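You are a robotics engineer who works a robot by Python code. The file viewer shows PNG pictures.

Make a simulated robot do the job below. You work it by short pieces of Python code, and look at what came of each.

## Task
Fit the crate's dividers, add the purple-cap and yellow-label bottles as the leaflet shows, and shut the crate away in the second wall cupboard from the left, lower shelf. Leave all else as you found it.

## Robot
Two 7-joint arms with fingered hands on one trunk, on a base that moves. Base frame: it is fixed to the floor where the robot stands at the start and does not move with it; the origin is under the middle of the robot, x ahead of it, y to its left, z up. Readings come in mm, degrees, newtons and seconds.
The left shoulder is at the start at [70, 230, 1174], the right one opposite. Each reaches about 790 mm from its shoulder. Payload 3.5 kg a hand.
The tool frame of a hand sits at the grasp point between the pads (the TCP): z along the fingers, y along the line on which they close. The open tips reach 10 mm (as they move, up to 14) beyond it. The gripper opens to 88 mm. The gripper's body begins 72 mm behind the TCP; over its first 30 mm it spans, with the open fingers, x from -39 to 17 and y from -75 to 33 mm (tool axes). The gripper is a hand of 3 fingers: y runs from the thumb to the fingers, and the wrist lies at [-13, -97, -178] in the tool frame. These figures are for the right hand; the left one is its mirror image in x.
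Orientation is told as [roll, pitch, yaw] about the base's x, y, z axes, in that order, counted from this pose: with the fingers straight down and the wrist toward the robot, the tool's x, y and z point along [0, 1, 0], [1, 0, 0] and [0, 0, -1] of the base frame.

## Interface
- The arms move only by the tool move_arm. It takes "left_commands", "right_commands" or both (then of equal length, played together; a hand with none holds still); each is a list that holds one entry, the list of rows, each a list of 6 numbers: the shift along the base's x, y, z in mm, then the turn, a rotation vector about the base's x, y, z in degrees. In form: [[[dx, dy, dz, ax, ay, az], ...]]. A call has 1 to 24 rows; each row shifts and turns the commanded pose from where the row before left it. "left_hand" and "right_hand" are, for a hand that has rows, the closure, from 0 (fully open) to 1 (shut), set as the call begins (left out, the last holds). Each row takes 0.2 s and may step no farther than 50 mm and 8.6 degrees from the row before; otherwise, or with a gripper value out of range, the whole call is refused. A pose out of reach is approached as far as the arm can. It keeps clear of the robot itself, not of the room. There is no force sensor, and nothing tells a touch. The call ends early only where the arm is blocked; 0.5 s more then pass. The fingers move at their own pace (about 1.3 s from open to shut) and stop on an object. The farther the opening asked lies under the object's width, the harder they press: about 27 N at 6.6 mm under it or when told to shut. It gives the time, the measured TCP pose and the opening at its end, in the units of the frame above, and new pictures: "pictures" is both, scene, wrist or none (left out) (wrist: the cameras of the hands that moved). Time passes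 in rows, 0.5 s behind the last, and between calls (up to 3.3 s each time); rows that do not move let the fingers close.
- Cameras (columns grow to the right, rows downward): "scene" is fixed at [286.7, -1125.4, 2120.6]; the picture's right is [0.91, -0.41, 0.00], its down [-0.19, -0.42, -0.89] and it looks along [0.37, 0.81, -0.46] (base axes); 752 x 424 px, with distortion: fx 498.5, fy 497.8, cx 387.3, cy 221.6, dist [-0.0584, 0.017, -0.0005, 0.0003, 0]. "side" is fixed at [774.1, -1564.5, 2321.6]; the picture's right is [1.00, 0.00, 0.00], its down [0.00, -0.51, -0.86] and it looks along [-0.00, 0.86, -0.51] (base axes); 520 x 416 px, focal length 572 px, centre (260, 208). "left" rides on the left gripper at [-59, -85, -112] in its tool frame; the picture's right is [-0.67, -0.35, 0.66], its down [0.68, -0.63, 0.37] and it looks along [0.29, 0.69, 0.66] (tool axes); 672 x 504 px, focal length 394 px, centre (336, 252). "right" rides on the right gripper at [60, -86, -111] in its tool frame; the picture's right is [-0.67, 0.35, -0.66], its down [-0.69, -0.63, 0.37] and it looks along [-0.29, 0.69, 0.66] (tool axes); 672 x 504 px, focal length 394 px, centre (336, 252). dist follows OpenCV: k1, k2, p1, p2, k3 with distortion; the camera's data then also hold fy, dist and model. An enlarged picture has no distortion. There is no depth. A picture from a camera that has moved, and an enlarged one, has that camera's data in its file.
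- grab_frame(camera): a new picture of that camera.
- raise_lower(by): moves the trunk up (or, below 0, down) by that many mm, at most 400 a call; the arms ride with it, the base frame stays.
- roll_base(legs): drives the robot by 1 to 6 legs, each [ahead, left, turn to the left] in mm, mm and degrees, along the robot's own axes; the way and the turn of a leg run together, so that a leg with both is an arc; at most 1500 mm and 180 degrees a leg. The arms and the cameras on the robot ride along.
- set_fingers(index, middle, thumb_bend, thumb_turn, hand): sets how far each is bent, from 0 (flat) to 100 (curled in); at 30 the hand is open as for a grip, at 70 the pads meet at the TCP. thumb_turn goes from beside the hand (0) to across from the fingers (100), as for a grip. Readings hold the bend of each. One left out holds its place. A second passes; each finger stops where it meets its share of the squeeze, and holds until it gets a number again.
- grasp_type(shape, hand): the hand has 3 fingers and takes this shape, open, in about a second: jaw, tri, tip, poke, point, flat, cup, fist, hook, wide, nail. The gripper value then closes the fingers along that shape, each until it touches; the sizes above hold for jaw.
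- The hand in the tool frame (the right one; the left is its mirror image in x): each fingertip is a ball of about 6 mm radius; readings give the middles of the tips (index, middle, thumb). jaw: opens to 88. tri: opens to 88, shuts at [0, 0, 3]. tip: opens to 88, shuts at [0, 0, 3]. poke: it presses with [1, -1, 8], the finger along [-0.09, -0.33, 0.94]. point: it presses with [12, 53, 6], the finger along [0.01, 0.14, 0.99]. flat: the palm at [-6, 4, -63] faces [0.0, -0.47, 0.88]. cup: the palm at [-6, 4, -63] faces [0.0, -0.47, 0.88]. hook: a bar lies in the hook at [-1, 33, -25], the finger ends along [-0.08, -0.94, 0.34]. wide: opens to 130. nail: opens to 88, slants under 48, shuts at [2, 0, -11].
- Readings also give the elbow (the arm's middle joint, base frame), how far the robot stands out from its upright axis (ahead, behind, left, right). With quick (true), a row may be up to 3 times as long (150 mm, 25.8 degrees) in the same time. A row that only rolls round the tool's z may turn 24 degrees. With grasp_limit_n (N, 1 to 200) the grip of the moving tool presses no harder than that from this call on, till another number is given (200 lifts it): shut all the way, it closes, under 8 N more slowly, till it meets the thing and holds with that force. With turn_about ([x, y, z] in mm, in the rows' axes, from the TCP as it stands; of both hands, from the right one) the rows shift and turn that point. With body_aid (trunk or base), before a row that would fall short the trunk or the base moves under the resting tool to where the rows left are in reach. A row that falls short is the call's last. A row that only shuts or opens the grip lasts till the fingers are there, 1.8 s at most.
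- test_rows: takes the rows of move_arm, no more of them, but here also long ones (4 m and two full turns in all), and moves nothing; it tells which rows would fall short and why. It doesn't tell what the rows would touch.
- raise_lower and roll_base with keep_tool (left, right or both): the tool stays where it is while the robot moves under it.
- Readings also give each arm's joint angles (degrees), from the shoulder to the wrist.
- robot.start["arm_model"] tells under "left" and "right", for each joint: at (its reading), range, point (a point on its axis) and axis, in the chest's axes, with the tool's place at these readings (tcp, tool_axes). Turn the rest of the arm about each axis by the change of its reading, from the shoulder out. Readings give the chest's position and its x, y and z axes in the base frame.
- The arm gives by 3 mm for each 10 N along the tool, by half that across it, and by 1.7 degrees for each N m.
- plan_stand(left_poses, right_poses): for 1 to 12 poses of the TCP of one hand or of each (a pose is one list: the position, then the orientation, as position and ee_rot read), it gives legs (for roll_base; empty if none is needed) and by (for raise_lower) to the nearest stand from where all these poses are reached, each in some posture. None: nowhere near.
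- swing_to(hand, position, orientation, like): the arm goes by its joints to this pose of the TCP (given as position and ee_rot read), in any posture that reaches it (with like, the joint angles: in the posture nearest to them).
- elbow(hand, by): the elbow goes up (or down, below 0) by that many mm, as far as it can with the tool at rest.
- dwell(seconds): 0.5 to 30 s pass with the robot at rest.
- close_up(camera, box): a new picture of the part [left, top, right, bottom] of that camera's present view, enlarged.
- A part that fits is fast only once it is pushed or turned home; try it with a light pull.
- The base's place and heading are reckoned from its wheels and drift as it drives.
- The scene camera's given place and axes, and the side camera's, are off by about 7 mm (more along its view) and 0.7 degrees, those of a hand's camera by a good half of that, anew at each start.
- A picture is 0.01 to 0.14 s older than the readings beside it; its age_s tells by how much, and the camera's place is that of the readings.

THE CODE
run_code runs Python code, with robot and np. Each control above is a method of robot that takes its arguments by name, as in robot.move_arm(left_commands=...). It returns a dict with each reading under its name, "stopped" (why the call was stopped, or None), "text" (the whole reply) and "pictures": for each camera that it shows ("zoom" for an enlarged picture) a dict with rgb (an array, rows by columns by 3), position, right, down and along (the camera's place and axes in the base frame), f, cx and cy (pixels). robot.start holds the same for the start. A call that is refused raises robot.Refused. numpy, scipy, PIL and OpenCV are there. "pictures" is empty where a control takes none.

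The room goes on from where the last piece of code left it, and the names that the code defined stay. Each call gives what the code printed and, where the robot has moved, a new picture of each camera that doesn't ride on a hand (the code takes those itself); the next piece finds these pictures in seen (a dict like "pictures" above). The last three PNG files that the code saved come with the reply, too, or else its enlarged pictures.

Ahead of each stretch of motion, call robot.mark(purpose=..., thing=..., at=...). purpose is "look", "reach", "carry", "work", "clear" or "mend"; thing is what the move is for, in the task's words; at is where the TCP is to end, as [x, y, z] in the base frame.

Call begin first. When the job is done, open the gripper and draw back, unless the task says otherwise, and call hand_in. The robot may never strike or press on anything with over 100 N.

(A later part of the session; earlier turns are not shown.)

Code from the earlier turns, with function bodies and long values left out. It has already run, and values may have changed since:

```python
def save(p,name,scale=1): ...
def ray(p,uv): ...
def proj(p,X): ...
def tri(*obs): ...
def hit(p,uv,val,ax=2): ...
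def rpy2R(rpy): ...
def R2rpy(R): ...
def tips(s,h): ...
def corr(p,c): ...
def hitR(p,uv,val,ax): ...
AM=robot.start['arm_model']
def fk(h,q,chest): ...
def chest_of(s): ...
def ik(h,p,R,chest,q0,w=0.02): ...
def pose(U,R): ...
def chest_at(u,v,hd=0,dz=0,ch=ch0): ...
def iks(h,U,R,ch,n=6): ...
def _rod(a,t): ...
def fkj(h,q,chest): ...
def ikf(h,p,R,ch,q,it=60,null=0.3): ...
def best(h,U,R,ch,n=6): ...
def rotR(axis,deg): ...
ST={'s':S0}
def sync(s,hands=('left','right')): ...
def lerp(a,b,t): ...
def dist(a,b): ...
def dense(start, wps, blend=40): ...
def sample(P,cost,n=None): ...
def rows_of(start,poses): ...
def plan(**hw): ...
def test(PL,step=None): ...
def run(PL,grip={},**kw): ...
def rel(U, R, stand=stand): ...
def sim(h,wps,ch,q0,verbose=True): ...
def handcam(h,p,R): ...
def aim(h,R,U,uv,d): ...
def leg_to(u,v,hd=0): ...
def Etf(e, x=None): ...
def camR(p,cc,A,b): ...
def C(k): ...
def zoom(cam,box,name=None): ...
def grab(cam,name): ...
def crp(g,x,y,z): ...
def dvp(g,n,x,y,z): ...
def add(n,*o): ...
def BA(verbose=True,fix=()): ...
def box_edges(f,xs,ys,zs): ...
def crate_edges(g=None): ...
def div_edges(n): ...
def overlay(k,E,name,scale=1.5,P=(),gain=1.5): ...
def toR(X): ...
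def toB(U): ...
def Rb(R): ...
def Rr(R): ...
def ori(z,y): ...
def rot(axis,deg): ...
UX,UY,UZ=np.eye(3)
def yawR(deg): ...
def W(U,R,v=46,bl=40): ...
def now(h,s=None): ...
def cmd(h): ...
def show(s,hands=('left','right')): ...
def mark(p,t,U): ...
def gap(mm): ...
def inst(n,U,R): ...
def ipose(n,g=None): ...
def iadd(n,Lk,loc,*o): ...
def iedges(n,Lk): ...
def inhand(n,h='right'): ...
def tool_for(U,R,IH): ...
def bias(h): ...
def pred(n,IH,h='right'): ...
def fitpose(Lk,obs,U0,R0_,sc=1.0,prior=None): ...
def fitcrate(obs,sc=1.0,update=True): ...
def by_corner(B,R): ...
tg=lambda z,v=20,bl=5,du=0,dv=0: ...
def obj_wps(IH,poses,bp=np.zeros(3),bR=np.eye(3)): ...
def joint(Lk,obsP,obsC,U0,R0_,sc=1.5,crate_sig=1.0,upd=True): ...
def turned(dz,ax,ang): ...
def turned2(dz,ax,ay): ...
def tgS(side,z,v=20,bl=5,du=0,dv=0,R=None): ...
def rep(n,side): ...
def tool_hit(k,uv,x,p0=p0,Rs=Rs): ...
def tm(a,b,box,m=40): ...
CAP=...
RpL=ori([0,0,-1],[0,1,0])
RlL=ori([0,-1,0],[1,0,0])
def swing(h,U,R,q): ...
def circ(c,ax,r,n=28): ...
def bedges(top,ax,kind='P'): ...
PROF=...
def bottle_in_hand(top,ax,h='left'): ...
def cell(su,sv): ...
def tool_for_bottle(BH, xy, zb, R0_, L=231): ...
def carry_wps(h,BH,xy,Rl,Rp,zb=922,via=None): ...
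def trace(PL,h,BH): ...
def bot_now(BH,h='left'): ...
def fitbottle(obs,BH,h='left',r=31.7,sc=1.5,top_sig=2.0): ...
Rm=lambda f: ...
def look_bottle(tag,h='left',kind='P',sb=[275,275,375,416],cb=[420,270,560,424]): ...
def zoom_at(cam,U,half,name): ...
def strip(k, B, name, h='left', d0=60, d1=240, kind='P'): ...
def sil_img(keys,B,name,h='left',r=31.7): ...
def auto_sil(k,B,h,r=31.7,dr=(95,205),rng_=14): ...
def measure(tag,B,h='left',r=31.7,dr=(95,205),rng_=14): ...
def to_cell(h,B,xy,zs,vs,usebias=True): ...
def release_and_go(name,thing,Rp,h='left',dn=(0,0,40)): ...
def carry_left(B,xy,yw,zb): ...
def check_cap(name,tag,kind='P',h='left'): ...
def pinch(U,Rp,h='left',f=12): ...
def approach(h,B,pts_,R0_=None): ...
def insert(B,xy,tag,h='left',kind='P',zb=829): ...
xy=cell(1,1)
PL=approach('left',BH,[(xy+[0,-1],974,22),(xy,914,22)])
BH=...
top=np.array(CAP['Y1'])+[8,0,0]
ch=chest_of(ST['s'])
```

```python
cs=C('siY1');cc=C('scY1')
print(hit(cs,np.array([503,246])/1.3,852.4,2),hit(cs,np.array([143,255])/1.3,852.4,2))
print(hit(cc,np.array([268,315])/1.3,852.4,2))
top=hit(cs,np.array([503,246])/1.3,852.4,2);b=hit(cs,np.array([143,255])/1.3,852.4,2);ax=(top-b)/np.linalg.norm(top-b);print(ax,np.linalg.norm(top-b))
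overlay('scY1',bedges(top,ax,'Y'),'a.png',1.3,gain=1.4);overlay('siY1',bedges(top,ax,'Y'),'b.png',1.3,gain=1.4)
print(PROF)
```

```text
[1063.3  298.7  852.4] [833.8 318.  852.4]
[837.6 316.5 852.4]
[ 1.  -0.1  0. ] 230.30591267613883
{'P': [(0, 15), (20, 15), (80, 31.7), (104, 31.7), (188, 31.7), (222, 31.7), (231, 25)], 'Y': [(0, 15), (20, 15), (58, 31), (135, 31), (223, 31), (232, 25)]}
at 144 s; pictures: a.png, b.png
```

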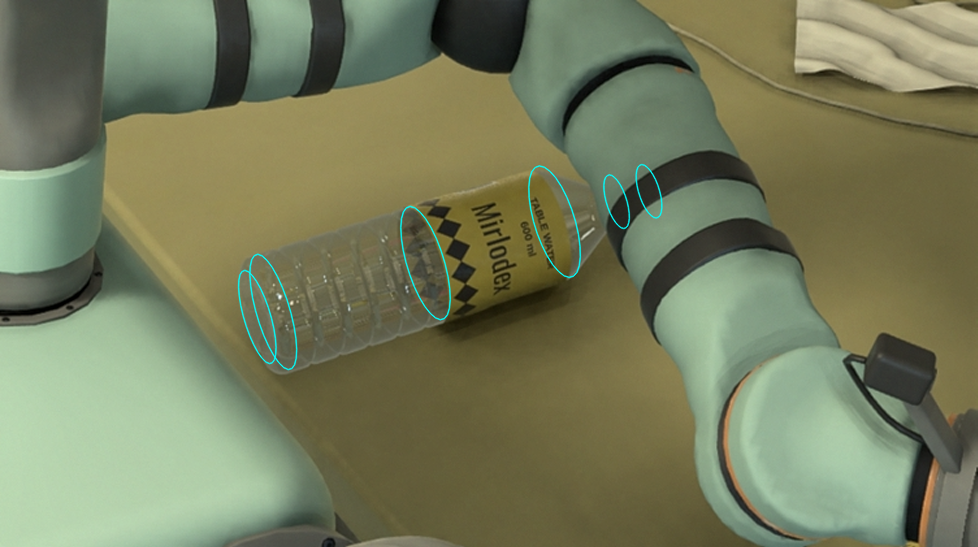

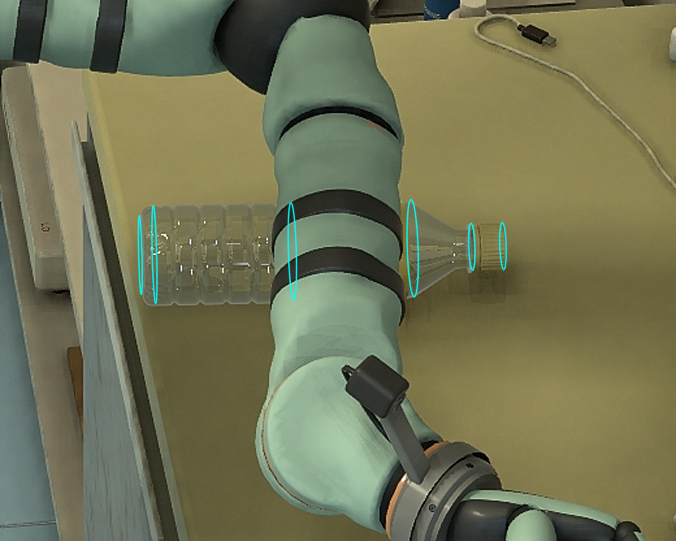

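```python
CAP['Y1']=[1055.5,298.5,852.4]
for yw in [-4.8,0]:
 for ln in [0,-5,-10]:
  for rl in [10,15,20]:
    R=rot(UZ,yw)@rot(UY,ln)@rot(UX,rl)@RpL
    q,e,P=ikf('left',toB(np.array(CAP['Y1'])),Rb(R),ch,[90,30,-90,90,60,-40,-150],it=80)
    print(yw,ln,rl,q.round(),round(e,1),R[:,2].round(2),toR(P[3]).round())
```

```text
-4.8 0 10 [  75.   53.  -82.   86.  100. -134. -171.] 9.6 [ 0.   0.2 -1. ] [ 839.  363. 1109.]
-4.8 0 15 [  81.   50.  -91.   85.  103. -133. -170.] 0.0 [ 0.   0.3 -1. ] [ 852.  347. 1124.]
-4.8 0 20 [  83.   48.  -97.   84.  105. -135. -166.] 0.0 [ 0.   0.3 -0.9] [ 860.  332. 1127.]
-4.8 -5 10 [  80.   55.  -90.   90.   97. -125. -171.] 0.5 [ 0.1  0.2 -1. ] [ 841.  365. 1130.]
-4.8 -5 15 [  82.   52.  -95.   89.   99. -128. -166.] 0.0 [ 0.1  0.2 -1. ] [ 850.  351. 1133.]
-4.8 -5 20 [  84.   49.  -99.   87.  102. -132. -162.] 0.0 [ 0.1  0.3 -0.9] [ 859.  336. 1134.]
-4.8 -10 10 [  82.   56.  -95.   94.   94. -120. -167.] 0.0 [ 0.2  0.2 -1. ] [ 840.  369. 1141.]
-4.8 -10 15 [  83.   53.  -98.   92.   96. -125. -162.] 0.0 [ 0.2  0.2 -0.9] [ 849.  354. 1139.]
-4.8 -10 20 [  85.   50. -102.   90.   99. -129. -157.] 0.0 [ 0.2  0.3 -0.9] [ 858.  339. 1139.]
0 0 10 [  78.   51.  -85.   83.  105. -133. -170.] 0.0 [ 0.   0.2 -1. ] [ 847.  353. 1117.]
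0 0 15 [  81.   49.  -91.   82.  107. -135. -166.] 0.0 [ 0.   0.3 -1. ] [ 856.  339. 1122.]
0 0 20 [  83.   46.  -97.   80.  110. -138. -163.] 0.0 [ 0.   0.3 -0.9] [ 864.  323. 1126.]
0 -5 10 [  80.   53.  -89.   87.  102. -128. -167.] 0.0 [ 0.1  0.2 -1. ] [ 845.  359. 1127.]
0 -5 15 [  82.   50.  -94.   85.  104. -131. -163.] 0.0 [ 0.1  0.3 -1. ] [ 854.  343. 1130.]
0 -5 20 [  84.   47.  -99.   83.  107. -134. -159.] 0.0 [ 0.1  0.3 -0.9] [ 863.  327. 1132.]
0 -10 10 [  81.   54.  -93.   91.   98. -124. -163.] 0.0 [ 0.2  0.2 -1. ] [ 843.  362. 1135.]
0 -10 15 [  83.   51.  -97.   89.  101. -128. -158.] 0.0 [ 0.2  0.3 -0.9] [ 853.  347. 1136.]
0 -10 20 [  85.   48. -102.   86.  104. -132. -154.] 0.0 [ 0.2  0.3 -0.9] [ 862.  330. 1137.]
at 144 s; pictures: none, as the robot has not moved
```

```python
RpY=rot(UZ,-4.8)@rot(UY,-5)@rot(UX,15)@RpL
s=release_and_go('Y1','yellow-label bottle',RpY,dn=-RpY[:,2]*40)
axY=np.array([0.9965,-0.0835,0])
def check_cap2(name,tag,ax,kind='Y',h='left'):
    top=np.array(CAP[name])+8*ax
    zoom_at(h,np.array(CAP[name]),90,'h'+tag);overlay('h'+tag,bedges(top,ax,kind),'a.png',1.3,gain=1.6)
    zoom_at('scene',top,25,'sc'+tag);overlay('sc'+tag,bedges(top,ax,kind),'b.png',1.2,gain=1.4)
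    zoom_at('side',top,25,'si'+tag);overlay('si'+tag,bedges(top,ax,kind),'c.png',1.2,gain=1.4)
check_cap2('Y1','46',axY)
```

```text
left at [ 980.4 -289.3 1053.1] z [ 0.05  -0.998 -0.026] y [ 0.996  0.052 -0.075] gap 46.1 err [ 0.6 -2.4  0.4] [-0.2  0.2 -0. ] 
   q [93.5, 16.5, -88.7, 96.8, 1.2, -59.0, -145.3] elbow [ 891.5  163.2 1132.1] tips [[-6.2, 29.2, 3.3], [8.5, 29.7, 3.0], [-0.6, -31.1, 1.7]] bend [49.0, 49.0, 50.0, 100.0]
20 rows: every row is in reach
left fingertips at the last pose, as now bent (base frame): [[1008.0, 452.0, 896.0], [993.0, 453.0, 895.0], [1006.0, 395.0, 881.0]]
left at [1052.8  290.9  890.2] z [ 0.106  0.248 -0.963] y [0.061 0.965 0.255] gap 46.7 err [ 0.5  2.2 -0.7] [-0.1 -0.  -0.1] 
   q [102.0, 51.1, -117.1, 94.4, 107.6, -114.2, -167.8] elbow [ 862.6  326.2 1214.7] tips [[-5.0, 28.5, 2.7], [8.5, 29.7, 3.0], [-0.6, -31.1, 1.7]] bend [49.0, 49.0, 49.0, 100.0]
at 150 s; pictures: scene, side, a.png, b.png, c.png
```

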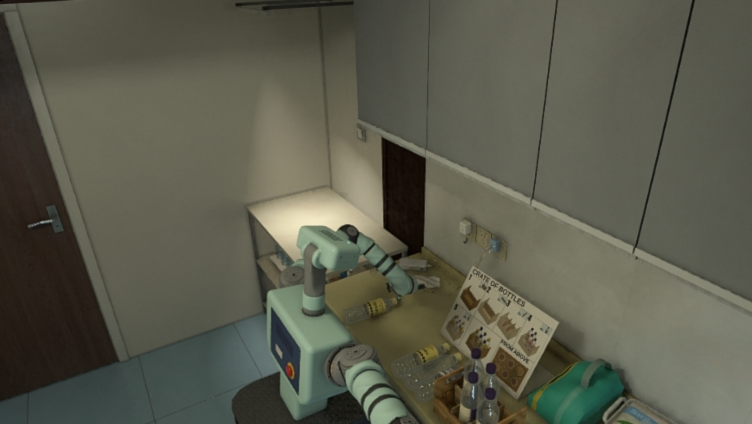

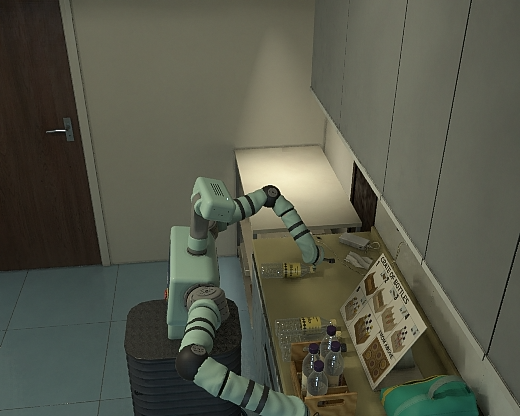

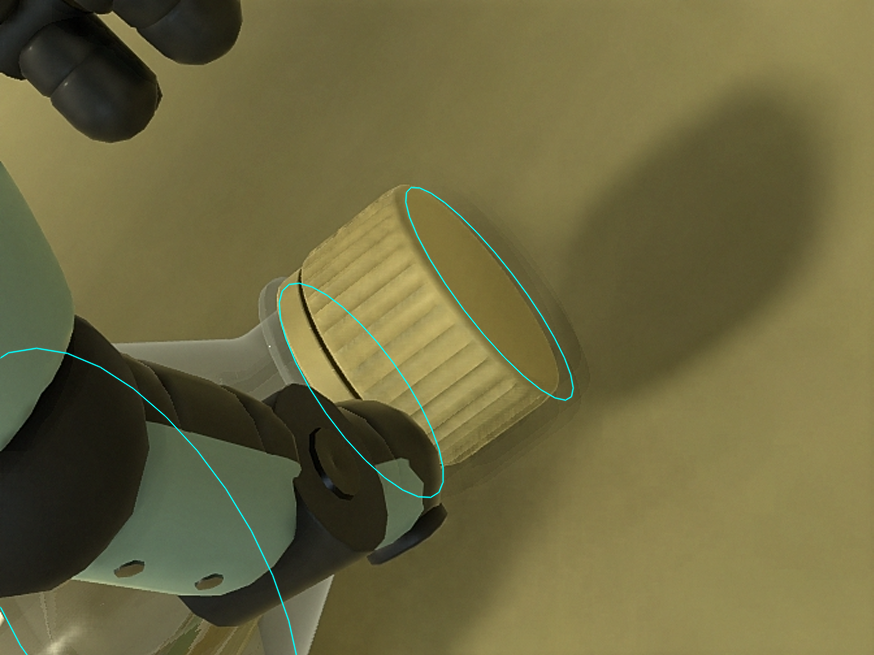

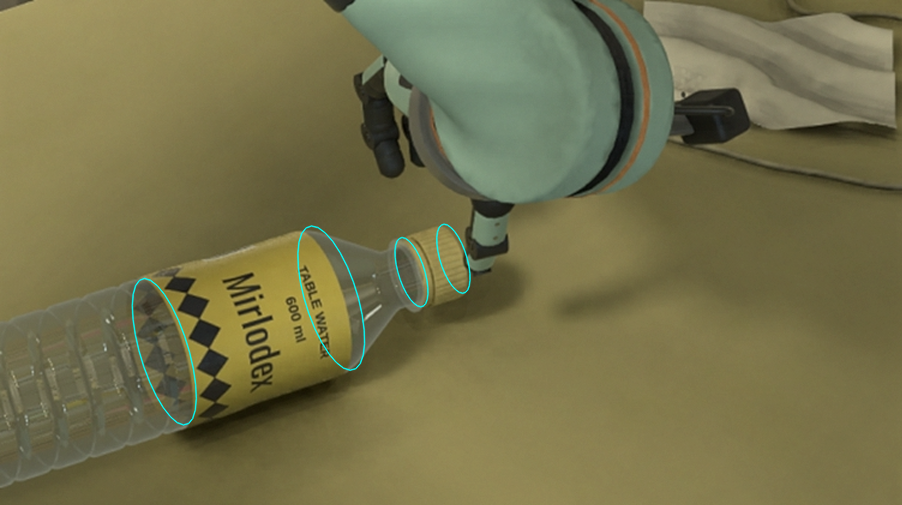

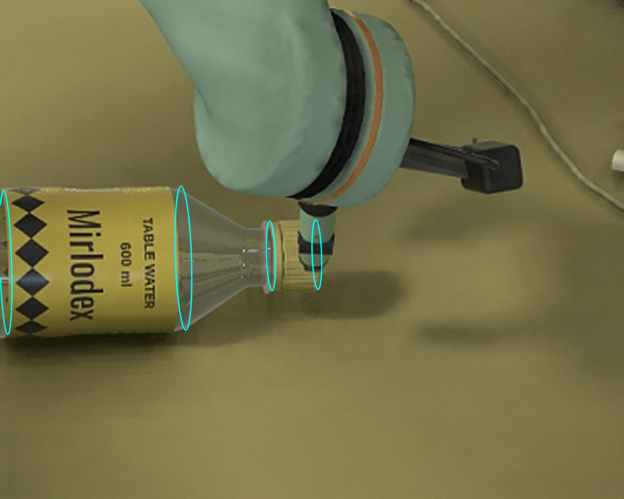

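```python
U=np.array([1055.3,298.0,852.4])
s=pinch(U,RpY)
top=np.array(CAP['Y1'])+8*axY
p,R=now('left');BH=bottle_in_hand(top,axY);print(BH)
zoom_at('left',np.array(CAP['Y1']),90,'h47');overlay('h47',bedges(top,axY,'Y'),'a.png',1.3,gain=1.6)
zoom_at('scene',top,25,'sc47');overlay('sc47',bedges(top,axY,'Y'),'b.png',1.2,gain=1.4)
xy=cell(-1,1);print(xy)
BHd=(BH[0],rot(UY,-5)@BH[1]);print(BHd)
PL=carry_left(BH,xy+[0,8],-6,975);test(PL);trace(PL,'left',BH)
```

```text
left at [1054.4  299.6  852.6] z [ 0.106  0.25  -0.962] y [0.059 0.965 0.257] gap 46.7 err [-0.9  1.6  0.2] [-0. -0. -0.] 
   q [96.6, 49.1, -116.7, 90.4, 102.5, -110.8, -168.9] elbow [ 866.3  326.8 1186. ] tips [[-5.0, 28.5, 2.7], [8.5, 29.7, 3.0], [-0.6, -31.1, 1.7]] bend [49.0, 49.0, 49.0, 100.0]
left at [1054.4  299.5  852.8] z [ 0.109  0.25  -0.962] y [0.062 0.964 0.257] gap 25.4 err [-0.9  1.5  0.4] [-0.  -0.1 -0.3] 
   q [96.6, 49.2, -116.7, 90.4, 102.5, -110.8, -168.9] elbow [ 866.3  326.8 1186. ] tips [[-5.5, 16.9, 3.2], [8.4, 18.1, 2.8], [0.7, -20.2, 2.3]] bend [60.0, 59.0, 58.0, 100.0]
(array([-9.1, -1.1,  1. ]), array([-1. , -0. ,  0.1]))
[ 904.9 -288.7]
(array([-9.1, -1.1,  1. ]), array([-1., -0.,  0.]))
21 rows: every row is in reach
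left fingertips at the last pose, as now bent (base frame): [[951.0, -162.0, 1215.0], [951.0, -164.0, 1201.0], [914.0, -163.0, 1210.0]]
[1064.  296.  861.] bottom [834. 315. 862.] low 830 wrist [1018.  161. 1007.] [  94.   50. -111.   90.  103. -116. -169.] 0
[1064.  296.  882.] bottom [834. 315. 883.] low 851 wrist [1018.  161. 1028.] [  94.   53. -107.   92.  105. -121. -168.] 0
[1064.  296.  905.] bottom [834. 315. 905.] low 873 wrist [1017.  161. 1051.] [  94.   55. -104.   94.  107. -126. -167.] 0
[1061.  294.  942.] bottom [833. 324. 930.] low 898 wrist [1001.  170. 1092.] [  96.   62.  -99.  101.  106. -127. -168.] 0
[1058.  290.  981.] bottom [832. 332. 954.] low 922 wrist [ 982.  180. 1135.] [  97.   68.  -94.  108.  105. -126. -170.] 0
[1052.  268. 1016.] bottom [833. 325. 969.] low 937 wrist [ 958.  177. 1172.] [  98.   72.  -88.  115.  104. -124. -171.] 3
[1045.  232. 1039.] bottom [835. 301. 972.] low 941 wrist [ 933.  163. 1195.] [  98.   73.  -84.  120.  103. -122. -171.] 0
[1038.  196. 1062.] bottom [839. 274. 973.] low 944 wrist [ 910.  149. 1214.] [  99.   73.  -80.  124.  102. -119. -170.] 0
[1030.  159. 1085.] bottom [845. 244. 975.] low 947 wrist [ 889.  136. 1230.] [ 100.   73.  -76.  128.  100. -115. -169.] 0
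[1023.  123. 1107.] bottom [853. 211. 978.] low 951 wrist [ 871.  123. 1243.] [ 100.   71.  -72.  131.   98. -112. -167.] 0
[1015.   86. 1130.] bottom [863. 176. 981.] low 957 wrist [ 855.  110. 1253.] [ 101.   69.  -69.  132.   94. -108. -166.] 0
[1008.   50. 1152.] bottom [874. 138. 986.] low 963 wrist [ 842.   97. 1261.] [ 102.   67.  -67.  134.   90. -105. -165.] 0
[ 998.   12. 1170.] bottom [883.  96. 988.] low 968 wrist [ 831.   82. 1263.] [ 103.   64.  -66.  134.   84. -101. -163.] 0
[ 987.  -27. 1182.] bottom [890.  51. 987.] low 970 wrist [ 822.   65. 1259.] [ 103.   60.  -67.  135.   77.  -96. -162.] 0
[ 974.  -66. 1189.] bottom [895.   5. 984.] low 969 wrist [ 816.   47. 1250.] [ 105.   55.  -69.  134.   69.  -90. -160.] 0
[ 962. -106. 1194.] bottom [899. -43. 981.] low 969 wrist [ 813.   27. 1239.] [ 106.   51.  -72.  133.   60.  -84. -157.] 0
[ 949. -145. 1200.] bottom [902. -94. 980.] low 970 wrist [ 812.    4. 1227.] [ 109.   46.  -76.  131.   49.  -78. -153.] 0
[ 936. -185. 1206.] bottom [ 904. -146.  980.] low 973 wrist [ 814.  -21. 1214.] [ 111.   41.  -80.  127.   38.  -72. -149.] 0
[ 923. -224. 1211.] bottom [ 905. -200.  982.] low 978 wrist [ 818.  -49. 1202.] [ 113.   35.  -83.  122.   27.  -67. -143.] 0
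[ 911. -263. 1217.] bottom [ 905. -255.  986.] low 984 wrist [ 824.  -80. 1189.] [ 114.   29.  -86.  116.   16.  -62. -137.] 0
[ 905. -281. 1219.] bottom [ 905. -281.  988.] low 988 wrist [ 827.  -95. 1183.] [ 116.   26.  -88.  112.   10.  -60. -133.] 0
at 153 s; pictures: scene, side, a.png, b.png
```

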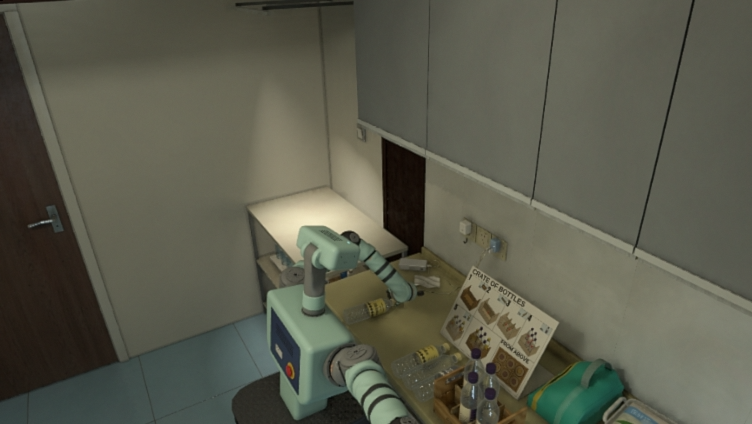

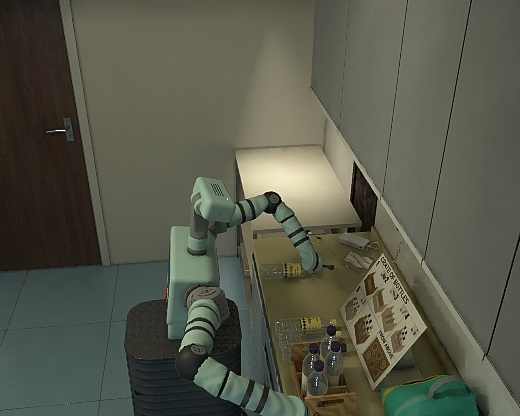

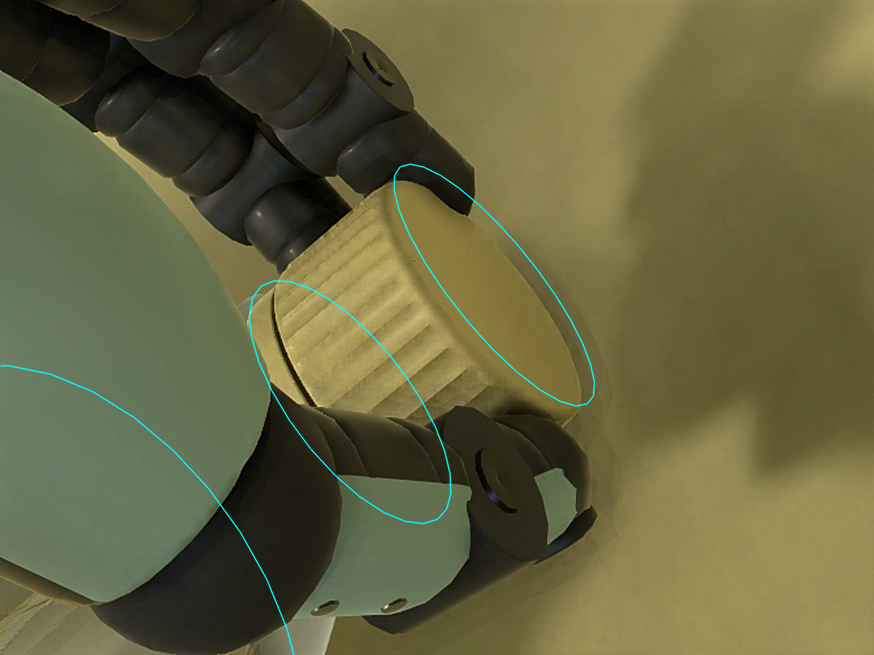

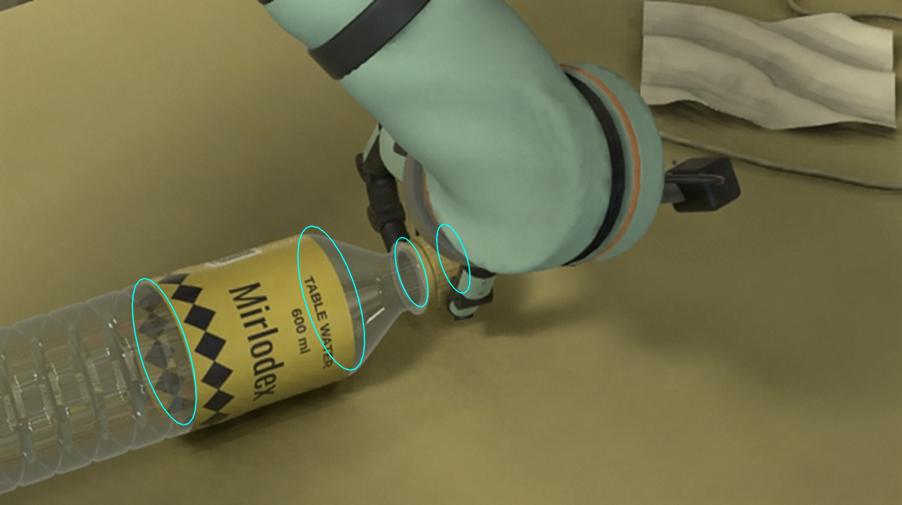

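```python
mark('carry','yellow-label bottle',[xy[0],xy[1],1052])
s=run(PL)
BH=measure('48',BH,'left',r=31,dr=(70,205),rng_=22)
t,a=bot_now(BH);print(t,t-232*a)
```

```text
left at [ 905.2 -279.4 1208.5] z [-0.102 -0.991  0.085] y [ 0.994 -0.105 -0.021] gap 24.8 err [-0.6  1.2 -1.3] [0.1 0.1 0. ] 
   q [104.1, 24.9, -75.4, 113.2, 14.7, -60.1, -151.5] elbow [ 891.5  185.1 1204.4] tips [[-5.5, 16.9, 3.2], [9.7, 18.3, 3.4], [0.7, -20.2, 2.3]] bend [60.0, 60.0, 58.0, 100.0]
si48 [18.1  2.3  5.1]
sc48 [16.2  5.6 15.8]
res [-0.6  0.1 -0.5 -1.  -0.4 -0.5 -1.1 -0.8] d [-0.  -0.4  7.4  0.4]
top [ 904.7 -279.5 1217.7] bottom [ 902.8 -308.5  988.5] axis in hand [-0.999 -0.026 -0.041]
[ 904.7 -279.5 1217.7] [ 902.8 -308.7  987.5]
at 157 s; pictures: scene, side, a.png
```

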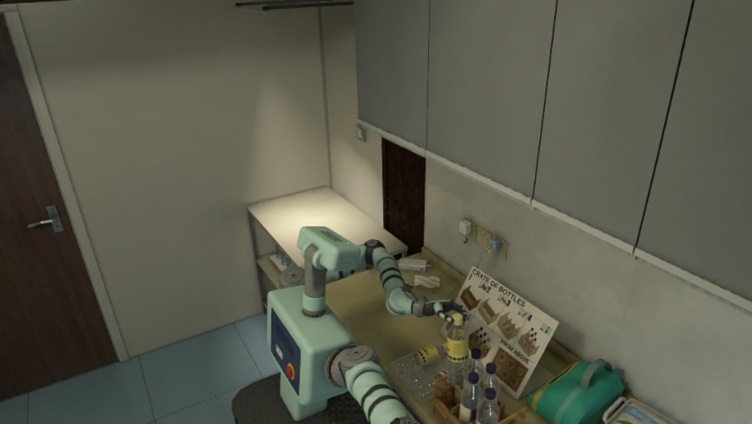

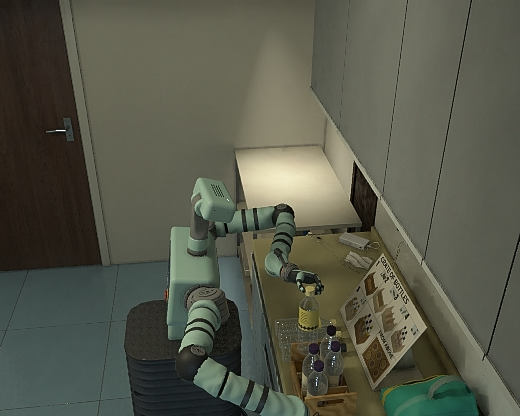

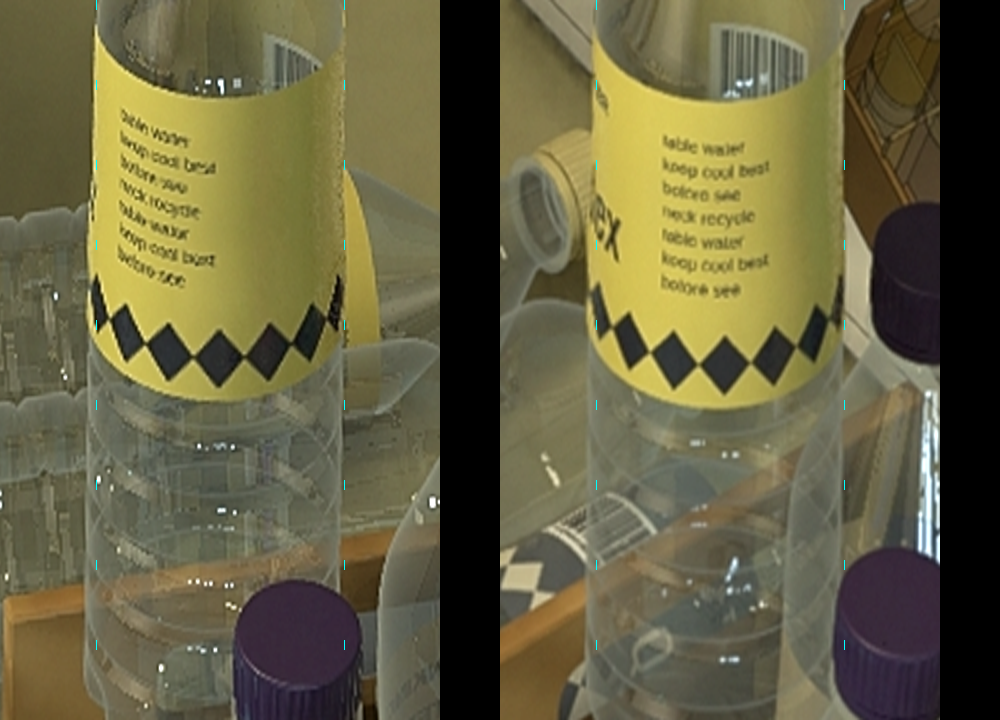

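```python
BH=measure('49',BH,'left',r=31.7,dr=(70,205),rng_=10)
PL=approach('left',BH,[(xy+[0,0],972,16),(xy,914,20)])
if test(PL):
    trace(PL,'left',BH)
    s=run(PL)
    BH=measure('50',BH,'left',r=31.7,dr=(62,150),rng_=10)
```

```text
si49 [21.9 -0.2 -2. ]
sc49 [18.9 -0.2 -1.8]
res [-0.2  0.2  0.1 -0.1 -0.1  0.1 -0.  -0.1] d [-0.1 -0.4 -0.1 -0.7]
top [ 905.1 -279.7 1217.7] bottom [ 900.6 -308.1  988.5] axis in hand [-0.999 -0.014 -0.039]
7 rows: every row is in reach
left fingertips at the last pose, as now bent (base frame): [[951.0, -170.0, 1140.0], [952.0, -169.0, 1125.0], [914.0, -170.0, 1136.0]]
[ 906. -282. 1216.] bottom [ 902. -306.  987.] low 983 wrist [ 827.  -96. 1184.] [ 110.   26.  -81.  113.   13.  -59. -144.] 0
[ 905. -285. 1211.] bottom [ 903. -299.  980.] low 978 wrist [ 827.  -98. 1187.] [ 116.   27.  -86.  113.   14.  -59. -139.] 0
[ 905. -288. 1203.] bottom [ 905. -291.  972.] low 971 wrist [ 827. -100. 1187.] [ 121.   26.  -91.  112.   15.  -58. -136.] 0
[ 905. -289. 1186.] bottom [ 905. -289.  955.] low 955 wrist [ 827. -100. 1173.] [ 122.   25.  -94.  112.   13.  -59. -133.] 0
[ 905. -289. 1169.] bottom [ 905. -289.  938.] low 938 wrist [ 827. -100. 1156.] [ 121.   24.  -96.  112.   11.  -60. -130.] 0
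[ 905. -289. 1153.] bottom [ 905. -289.  922.] low 922 wrist [ 827. -100. 1139.] [ 120.   23.  -98.  112.    9.  -62. -127.] 0
[ 905. -289. 1145.] bottom [ 905. -289.  914.] low 914 wrist [ 827. -100. 1132.] [ 120.   22. -100.  112.    8.  -63. -125.] 0
left at [ 904.8 -287.4 1135.6] z [-0.098 -0.994 -0.04 ] y [ 0.995 -0.098 -0.012] gap 25.1 err [-0.4 -0.1 -0.3] [ 0.  -0.1  0.3] 
   q [103.4, 22.1, -84.6, 111.6, 10.7, -60.6, -150.0] elbow [ 894.7  174.7 1196.5] tips [[-5.5, 16.9, 3.2], [8.2, 17.3, 1.7], [-0.2, -20.0, 2.3]] bend [60.0, 61.0, 58.0, 100.0]
si50 [21.2 -3.  -7.5]
sc50 [20.6 -4.  -6.8]
res [-0.5  0.4  0.2 -0.3  0.9 -1.1 -0.6  0.3] d [ 0.6  0.4 -0.7 -2.6]
top [ 904.1 -288.2 1144.7] bottom [ 894.7 -284.1  913.9] axis in hand [-0.999  0.03  -0.026]
at 160 s; pictures: scene, side, a.png
```

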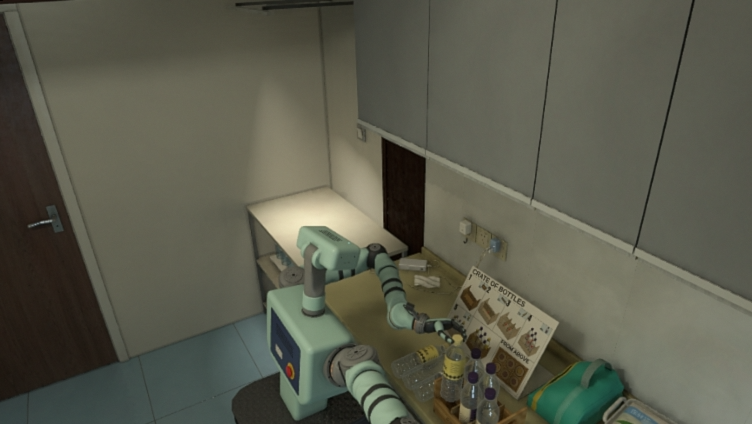

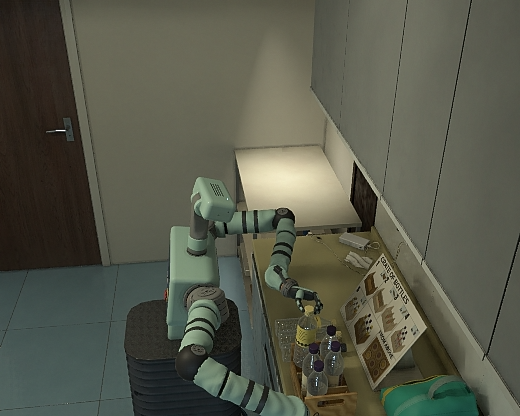

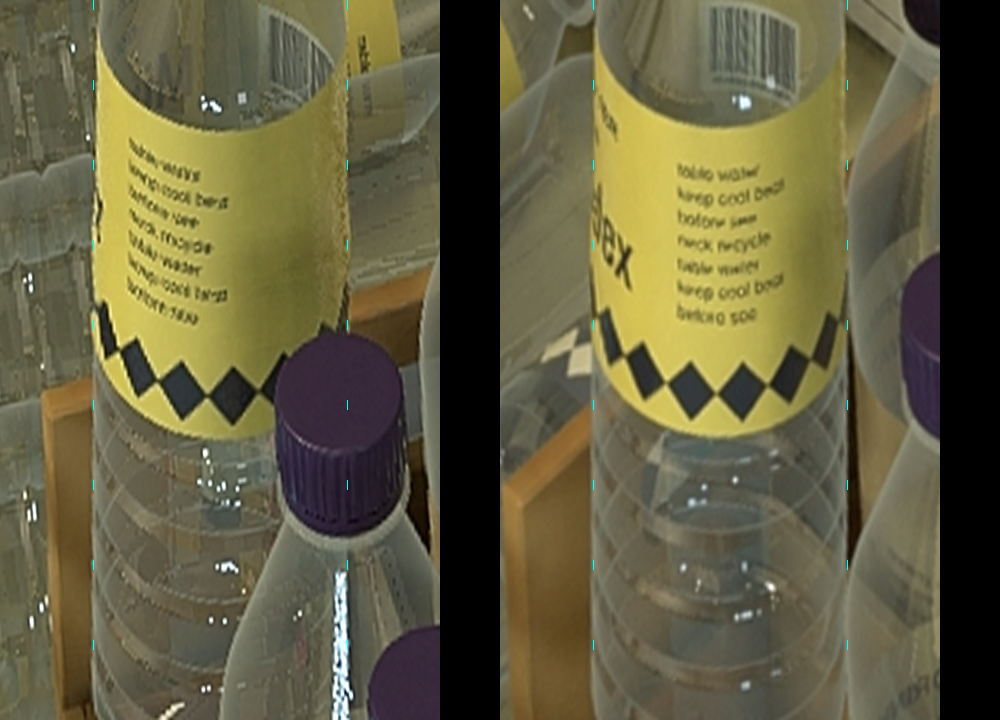

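```python
BH=measure('51',BH,'left',r=31.7,dr=(65,205),rng_=8)
t,a=bot_now(BH);b=t-231*a
if np.linalg.norm(b[:2]-[894.7,-284.1])<4:
    PL=to_cell('left',BH,xy,[912,906,890,830],[6,8,11,18])
    if test(PL):
        s=run(PL);t,a=bot_now(BH);print(t,t-231*a)
        zoom_at('side',t-a*115,42,'si52');zoom_at('scene',t-a*100,44,'sc52')
        overlay('si52',bedges(t,a,'Y'),'b.png',1.3,gain=1.3);overlay('sc52',bedges(t,a,'Y'),'c.png',1.3,gain=1.3)
```

```text
si51 [18.9 -0.  -0.5]
sc51 [21.9 -0.  -0.3]
res [-0.1  0.1  0.  -0.1 -0.  -0.  -0.  -0. ] d [-0.  -0.1  0.1 -0.2]
top [ 904.2 -288.2 1144.7] bottom [ 894.  -284.3  913.9] axis in hand [-0.999  0.034 -0.028]
9 rows: every row is in reach
left fingertips at the last pose, as now bent (base frame): [[952.0, -170.0, 1057.0], [952.0, -169.0, 1043.0], [915.0, -170.0, 1053.0]]
left at [ 907.2 -286.2 1052. ] z [-0.1   -0.995 -0.03 ] y [ 0.994 -0.101  0.033] gap 24.0 err [ 0.9  1.7 -0.3] [ 0.2 -0.1  0.1] 
   q [92.2, 17.5, -91.0, 106.4, -7.0, -61.0, -146.2] elbow [ 891.5  171.1 1125. ] tips [[-5.2, 17.7, 3.0], [9.5, 16.9, 2.5], [-0.2, -20.0, 2.3]] bend [60.0, 60.0, 58.0, 100.0]
[ 906.2 -286.9 1061. ] [ 906.1 -286.4  830. ]
at 162 s; pictures: scene, side, a.png, b.png, c.png
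```

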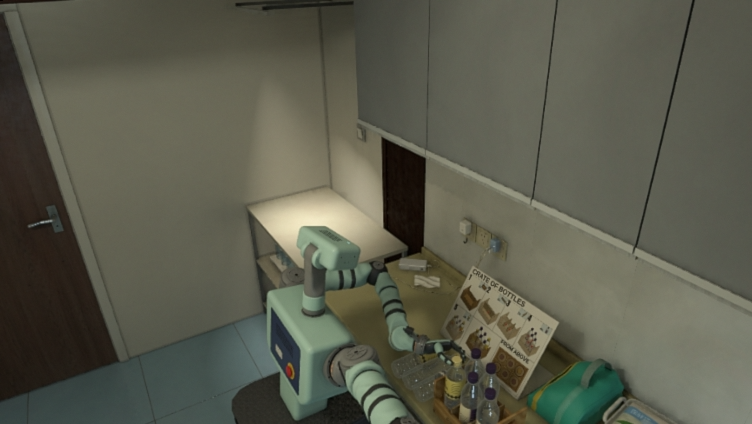

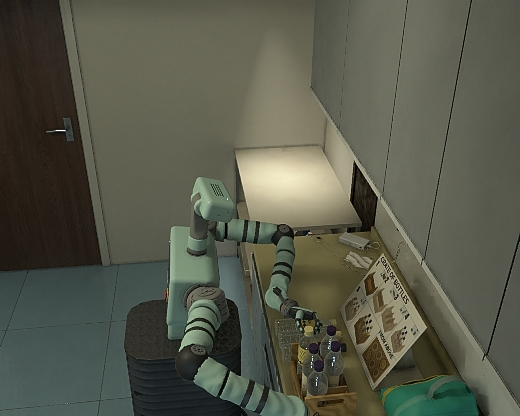

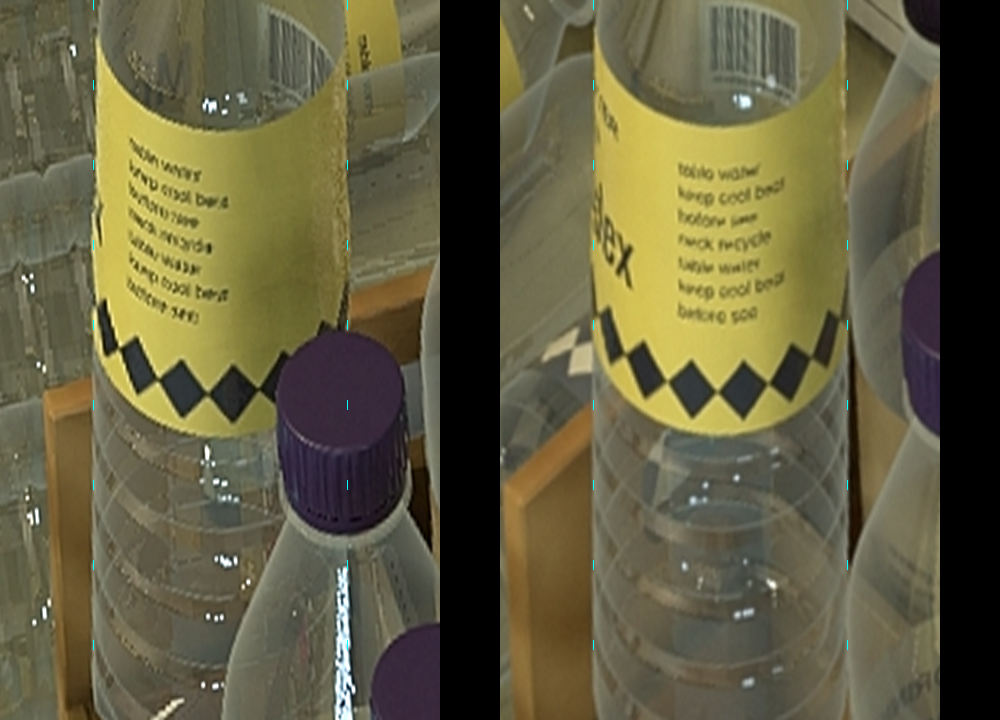

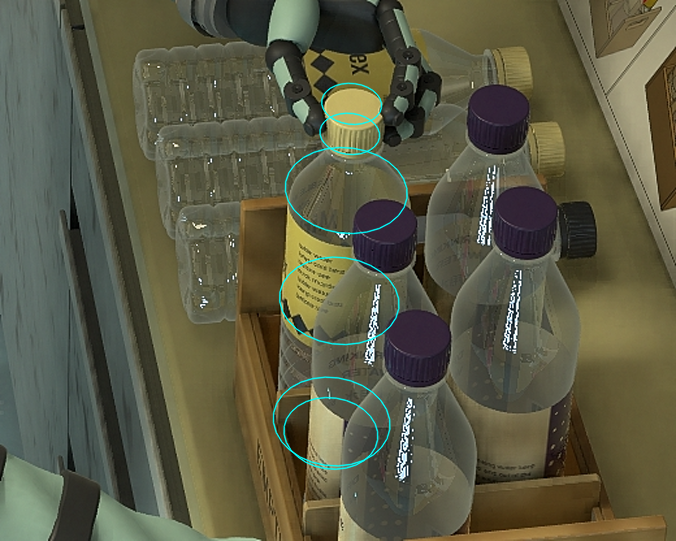

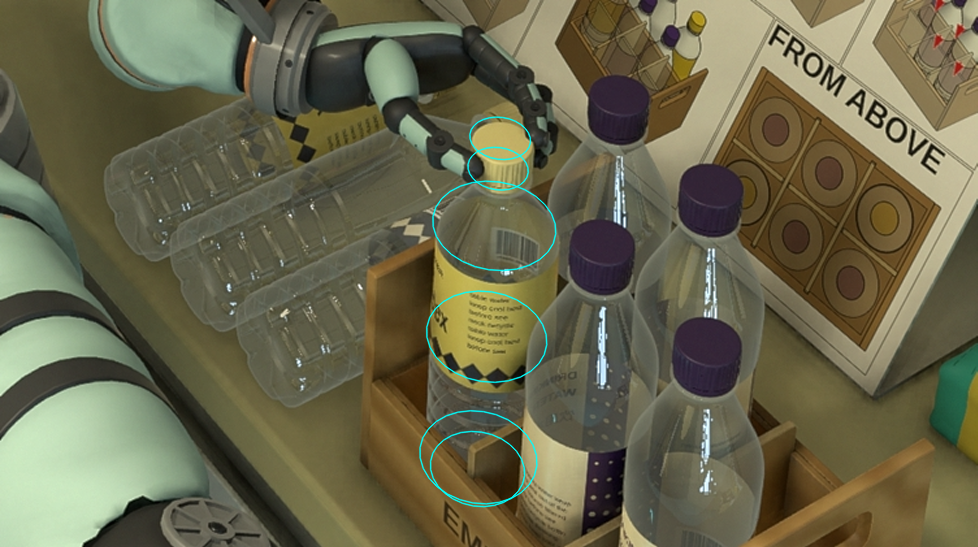

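```python
s=ST['s'];ch=chest_of(s);q0=np.array(s['left_joint angles']);print(s['text'])
c,Rc=cmd('left')
def path_q(h,PL,q=None,ch=None,every=1,pr=True):
    q=np.array(ST['s'][h+'_joint angles']) if q is None else q;ch=chest_of(ST['s']) if ch is None else ch;out=[]
    for i,(a,b) in enumerate(PL[h]):
        q,e,P=ikf(h,a,b,ch,q,it=10,null=.3);out.append((q,e,P))
        if pr and (i%every==0 or i==len(PL[h])-1): print(toR(a).round(),'z',Rr(b)[:,2].round(2),'elb',toR(P[3]).round(),'wr',toR(P[5]).round(),q.round(),round(e))
    return out
camL=np.array([0.29,0.69,0.66])
for U,R in [([960,130,1330],rot(UX,-55)@RlL),([960,130,1330],rot(UZ,10)@rot(UX,-65)@RlL),([980,150,1330],rot(UY,20)@rot(UX,-70)@RlL)]:
    print('cam',R@camL,np.array(U)+R@[-59,-85,-112])
    PL=plan(left=[W(c-Rc[:,2]*45+[0,0,8],Rc,26,15),W(U,R,46)]);test(PL);path_q('left',PL,every=3)
```

```text
t: 161.8
left_position: [935.1, -166.4, 1052.0]
left_ee_rot: [-88.3, -1.9, 1.7]
left_finger_gap: 24.0
left_shape: jaw
left_bend: [60.0, 60.0, 58.0, 100.0]
left_fingertips: [[-5.2, 17.7, 3.0], [9.5, 16.9, 2.5], [-0.2, -20.0, 2.3]]
left_joint angles: [92.2, 17.5, -91.0, 106.4, -7.0, -61.0, -146.2]
left_elbow: [859.8, 284.9, 1125.0]
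right_position: [902.1, -659.3, 958.5]
right_ee_rot: [-0.1, -0.2, -72.6]
right_finger_gap: 24.5
right_shape: jaw
right_bend: [59.0, 58.0, 59.0, 100.0]
right_fingertips: [[4.5, 17.9, 3.3], [-8.7, 19.4, 2.8], [0.6, -19.5, 2.8]]
right_joint angles: [106.6, 126.1, -123.2, 92.2, -134.0, 66.8, -119.4]
right_elbow: [600.9, -484.8, 1231.3]
left joints allow a turn about the tool's z of: [160.0, -70.0]
trunk travel left (down, up): [-227.0, 227.0]
robot x, y, heading: [518.6, 27.9, 7.4]
stands out: [441.0, 265.0, 298.0, 788.0]
chest position: [531.3, 31.9, 1151.8]
chest axes: [[0.9819, 0.1294, -0.1382], [-0.1303, 0.9915, 0.0022], [0.1373, 0.0158, 0.9904]]
cam [ 0.7 -0.6  0.4] [ 875.   242.6 1272.1]
13 rows: every row is in reach
left fingertips at the last pose, as now bent (base frame): [[950.0, 258.0, 1336.0], [952.0, 247.0, 1327.0], [914.0, 251.0, 1332.0]]
[ 907. -277. 1055.] z [-0.1 -1.  -0. ] elb [ 892.  171. 1148.] wr [ 829.  -90. 1044.] [  96.   19.  -95.  108.   -7.  -63. -140.] 0
[ 919. -179. 1107.] z [-0.1 -1.   0.1] elb [ 887.  260. 1184.] wr [ 838.    2. 1066.] [  98.   37.  -98.  123.  -18.  -67. -124.] 0
[ 934.  -70. 1186.] z [-0.1 -0.9  0.4] elb [ 843.  363. 1190.] wr [ 847.   91. 1097.] [  92.   58.  -92.  133.  -32.  -66. -107.] 0
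[ 948.   40. 1265.] z [-0.  -0.8  0.7] elb [ 775.  435. 1200.] wr [ 856.  167. 1137.] [ 85.  77. -80. 137. -41. -64. -85.] 0
[ 960.  130. 1330.] z [ 0.  -0.6  0.8] elb [ 719.  467. 1217.] wr [ 863.  222. 1177.] [ 80.  89. -69. 136. -40. -66. -66.] 0
cam [ 0.8 -0.4  0.5] [ 858.8  214.5 1253.4]
13 rows: every row is in reach
left fingertips at the last pose, as now bent (base frame): [[949.0, 261.0, 1336.0], [953.0, 250.0, 1329.0], [914.0, 248.0, 1332.0]]
[ 907. -277. 1055.] z [-0.1 -1.  -0. ] elb [ 892.  171. 1148.] wr [ 829.  -90. 1044.] [  96.   19.  -95.  108.   -7.  -63. -140.] 0
[ 919. -179. 1107.] z [-0.1 -1.   0.2] elb [ 888.  257. 1173.] wr [ 834.   -1. 1060.] [  96.   36.  -98.  123.  -18.  -70. -124.] 0
[ 934.  -70. 1186.] z [-0.  -0.9  0.5] elb [ 852.  350. 1167.] wr [ 838.   76. 1082.] [  88.   54.  -90.  133.  -30.  -76. -108.] 0
[ 948.   40. 1265.] z [ 0.1 -0.7  0.8] elb [ 801.  415. 1169.] wr [ 845.  136. 1119.] [ 80.  69. -77. 138. -33. -80. -90.] 0
[ 960.  130. 1330.] z [ 0.1 -0.4  0.9] elb [ 761.  447. 1181.] wr [ 854.  176. 1163.] [ 75.  78. -62. 138. -25. -85. -76.] 0
cam [ 0.8 -0.5  0.3] [ 871.   243.7 1279.1]
14 rows: every row is in reach
left fingertips at the last pose, as now bent (base frame): [[968.0, 282.0, 1329.0], [968.0, 269.0, 1324.0], [933.0, 274.0, 1339.0]]
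[ 907. -277. 1055.] z [-0.1 -1.  -0. ] elb [ 892.  170. 1148.] wr [ 829.  -90. 1043.] [  96.   19.  -95.  108.   -7.  -63. -140.] 0
[ 921. -184. 1102.] z [-0.1 -1.   0.2] elb [ 889.  253. 1175.] wr [ 834.   -6. 1062.] [  96.   36.  -97.  123.  -15.  -69. -124.] 0
[ 940.  -78. 1174.] z [ 0.1 -0.9  0.5] elb [ 854.  347. 1171.] wr [ 833.   72. 1090.] [  89.   54.  -89.  134.  -22.  -72. -107.] 0
[ 959.   28. 1247.] z [ 0.2 -0.7  0.7] elb [ 798.  418. 1179.] wr [ 831.  136. 1132.] [ 82.  70. -76. 141. -20. -74. -90.] 0
[ 977.  134. 1319.] z [ 0.3 -0.4  0.9] elb [ 733.  461. 1209.] wr [ 830.  191. 1191.] [ 78.  85. -61. 143.  -7. -74. -71.] 0
[ 980.  150. 1330.] z [ 0.3 -0.3  0.9] elb [ 723.  465. 1214.] wr [ 830.  199. 1202.] [ 78.  88. -58. 143.  -5. -74. -69.] 0
at 162 s; pictures: scene, side
```

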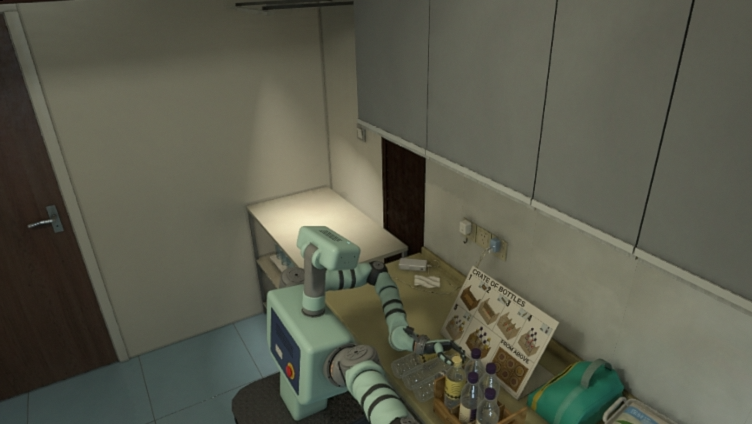

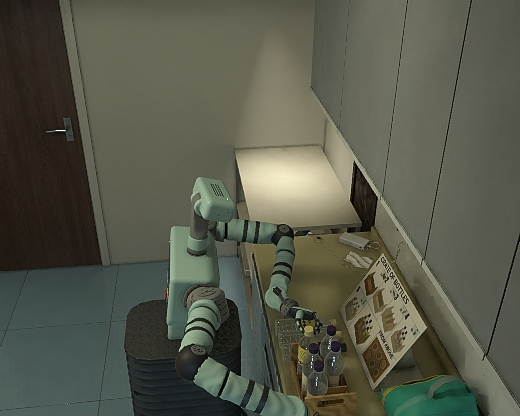

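```python
top=np.array(CAP['Y2'])+[8,0,0]
zoom_at('scene',top-[110,0,0],35,'scY2');overlay('scY2',bedges(top,UX,'Y'),'a.png',1.3,gain=1.4)
zoom_at('side',top-[110,0,0],40,'siY2');overlay('siY2',bedges(top,UX,'Y'),'b.png',1.3,gain=1.4)
def segd(a,b,P):
    a,b=np.array(a,float),np.array(b,float);d=b-a;t=np.clip(((P-a)@d)/(d@d),0,1);return np.linalg.norm(P-(a+t[:,None]*d),axis=1)
BOT=[cell(-1,-1),cell(1,0),cell(-1,0),cell(1,1),cell(-1,1)]
def bot_pts():
    P=[];Rr_=[]
    for b in BOT:
        for z,r in[(900,32),(940,32),(985,32),(1010,26),(1045,16)]: P.append([b[0],b[1],z]);Rr_.append(r)
    return np.array(P),np.array(Rr_)
def armclear(P,tcp,R):
    Q,r=bot_pts();Pr=[toR(p) for p in P]
    return min((segd(Pr[1],Pr[3],Q)-r-55).min(),(segd(Pr[3],Pr[5],Q)-r-48).min(),(segd(Pr[5],tcp+R@[0,-20,-80],Q)-r-45).min())
RpR=ori([0,0,-1],[0,-1,0]);RlR=ori([0,1,0],[1,0,0])
qr=np.array(s['right_joint angles']);print(AM['right']['range'])
for ln in [0,-5,-10,-15]:
  for rl in [0,10,20,30]:
    R=rot(UY,ln)@rot(UX,rl)@RpR;U=np.array(CAP['Y2'])
    q,e,P=ikf('right',toB(U),Rb(R),ch,qr,it=100)
    print(ln,rl,q.round(),round(e,1),R[:,2].round(2),'elb',toR(P[3]).round(),'wr',toR(P[5]).round(),round(armclear(P,U,R)))
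```

```text
[[-66.0, 170.0], [-23.0, 147.0], [-147.0, 147.0], [2.0, 144.0], [-164.0, 164.0], [-164.0, 164.0], [-172.0, 172.0]]
0 0 [ 102.   -2. -115.   35. -116.  116.  -75.] 0.0 [ 0.  0. -1.] elb [ 861. -138. 1135.] wr [1051.   50. 1031.] 109
0 10 [ 103.    8. -110.   50. -110.  104.  -64.] 0.0 [ 0.   0.2 -1. ] elb [ 881. -182. 1160.] wr [1051.   18. 1045.] 87
0 20 [ 102.   16. -105.   60. -107.   95.  -57.] 0.0 [ 0.   0.3 -0.9] elb [ 890. -225. 1168.] wr [1051.  -16. 1053.] 68
0 30 [  99.   24. -101.   67. -105.   86.  -54.] 0.0 [ 0.   0.5 -0.9] elb [ 894. -265. 1165.] wr [1051.  -51. 1055.] 52
-5 0 [ 104.    1. -116.   44. -116.  111.  -64.] 0.0 [ 0.1  0.  -1. ] elb [ 868. -148. 1150.] wr [1036.   50. 1029.] 107
-5 10 [ 104.   10. -111.   57. -111.  100.  -54.] 0.0 [ 0.1  0.2 -1. ] elb [ 883. -190. 1170.] wr [1035.   18. 1043.] 89
-5 20 [ 103.   18. -106.   66. -109.   90.  -49.] 0.0 [ 0.1  0.3 -0.9] elb [ 891. -232. 1176.] wr [1034.  -16. 1051.] 73
-5 30 [ 100.   25. -102.   73. -108.   81.  -46.] 0.0 [ 0.1  0.5 -0.9] elb [ 894. -272. 1173.] wr [1034.  -51. 1053.] 57
-10 0 [ 105.    2. -116.   51. -116.  107.  -54.] 0.0 [ 0.2  0.  -1. ] elb [ 871. -154. 1160.] wr [1021.   51. 1026.] 108
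-10 10 [ 106.   11. -112.   63. -114.   96.  -46.] 0.0 [ 0.2  0.2 -1. ] elb [ 884. -195. 1178.] wr [1018.   18. 1040.] 93
-10 20 [ 104.   19. -108.   72. -113.   86.  -40.] 0.0 [ 0.2  0.3 -0.9] elb [ 891. -236. 1184.] wr [1017.  -16. 1048.] 78
-10 30 [ 101.   27. -104.   78. -112.   77.  -37.] 0.0 [ 0.1  0.5 -0.8] elb [ 894. -276. 1180.] wr [1016.  -51. 1050.] 60
-15 0 [ 106.    3. -117.   57. -118.  104.  -46.] 0.0 [ 0.3  0.  -1. ] elb [ 872. -157. 1168.] wr [1006.   51. 1021.] 111
-15 10 [ 107.   12. -113.   68. -116.   93.  -37.] 0.0 [ 0.2  0.2 -0.9] elb [ 884. -197. 1185.] wr [1002.   18. 1035.] 97
-15 20 [ 105.   20. -110.   76. -116.   83.  -32.] 0.0 [ 0.2  0.3 -0.9] elb [ 891. -237. 1191.] wr [1000.  -16. 1043.] 84
-15 30 [ 102.   27. -107.   83. -117.   73.  -29.] 0.0 [ 0.2  0.5 -0.8] elb [ 893. -277. 1187.] wr [ 999.  -51. 1045.] 63
at 162 s; pictures: a.png, b.png
```

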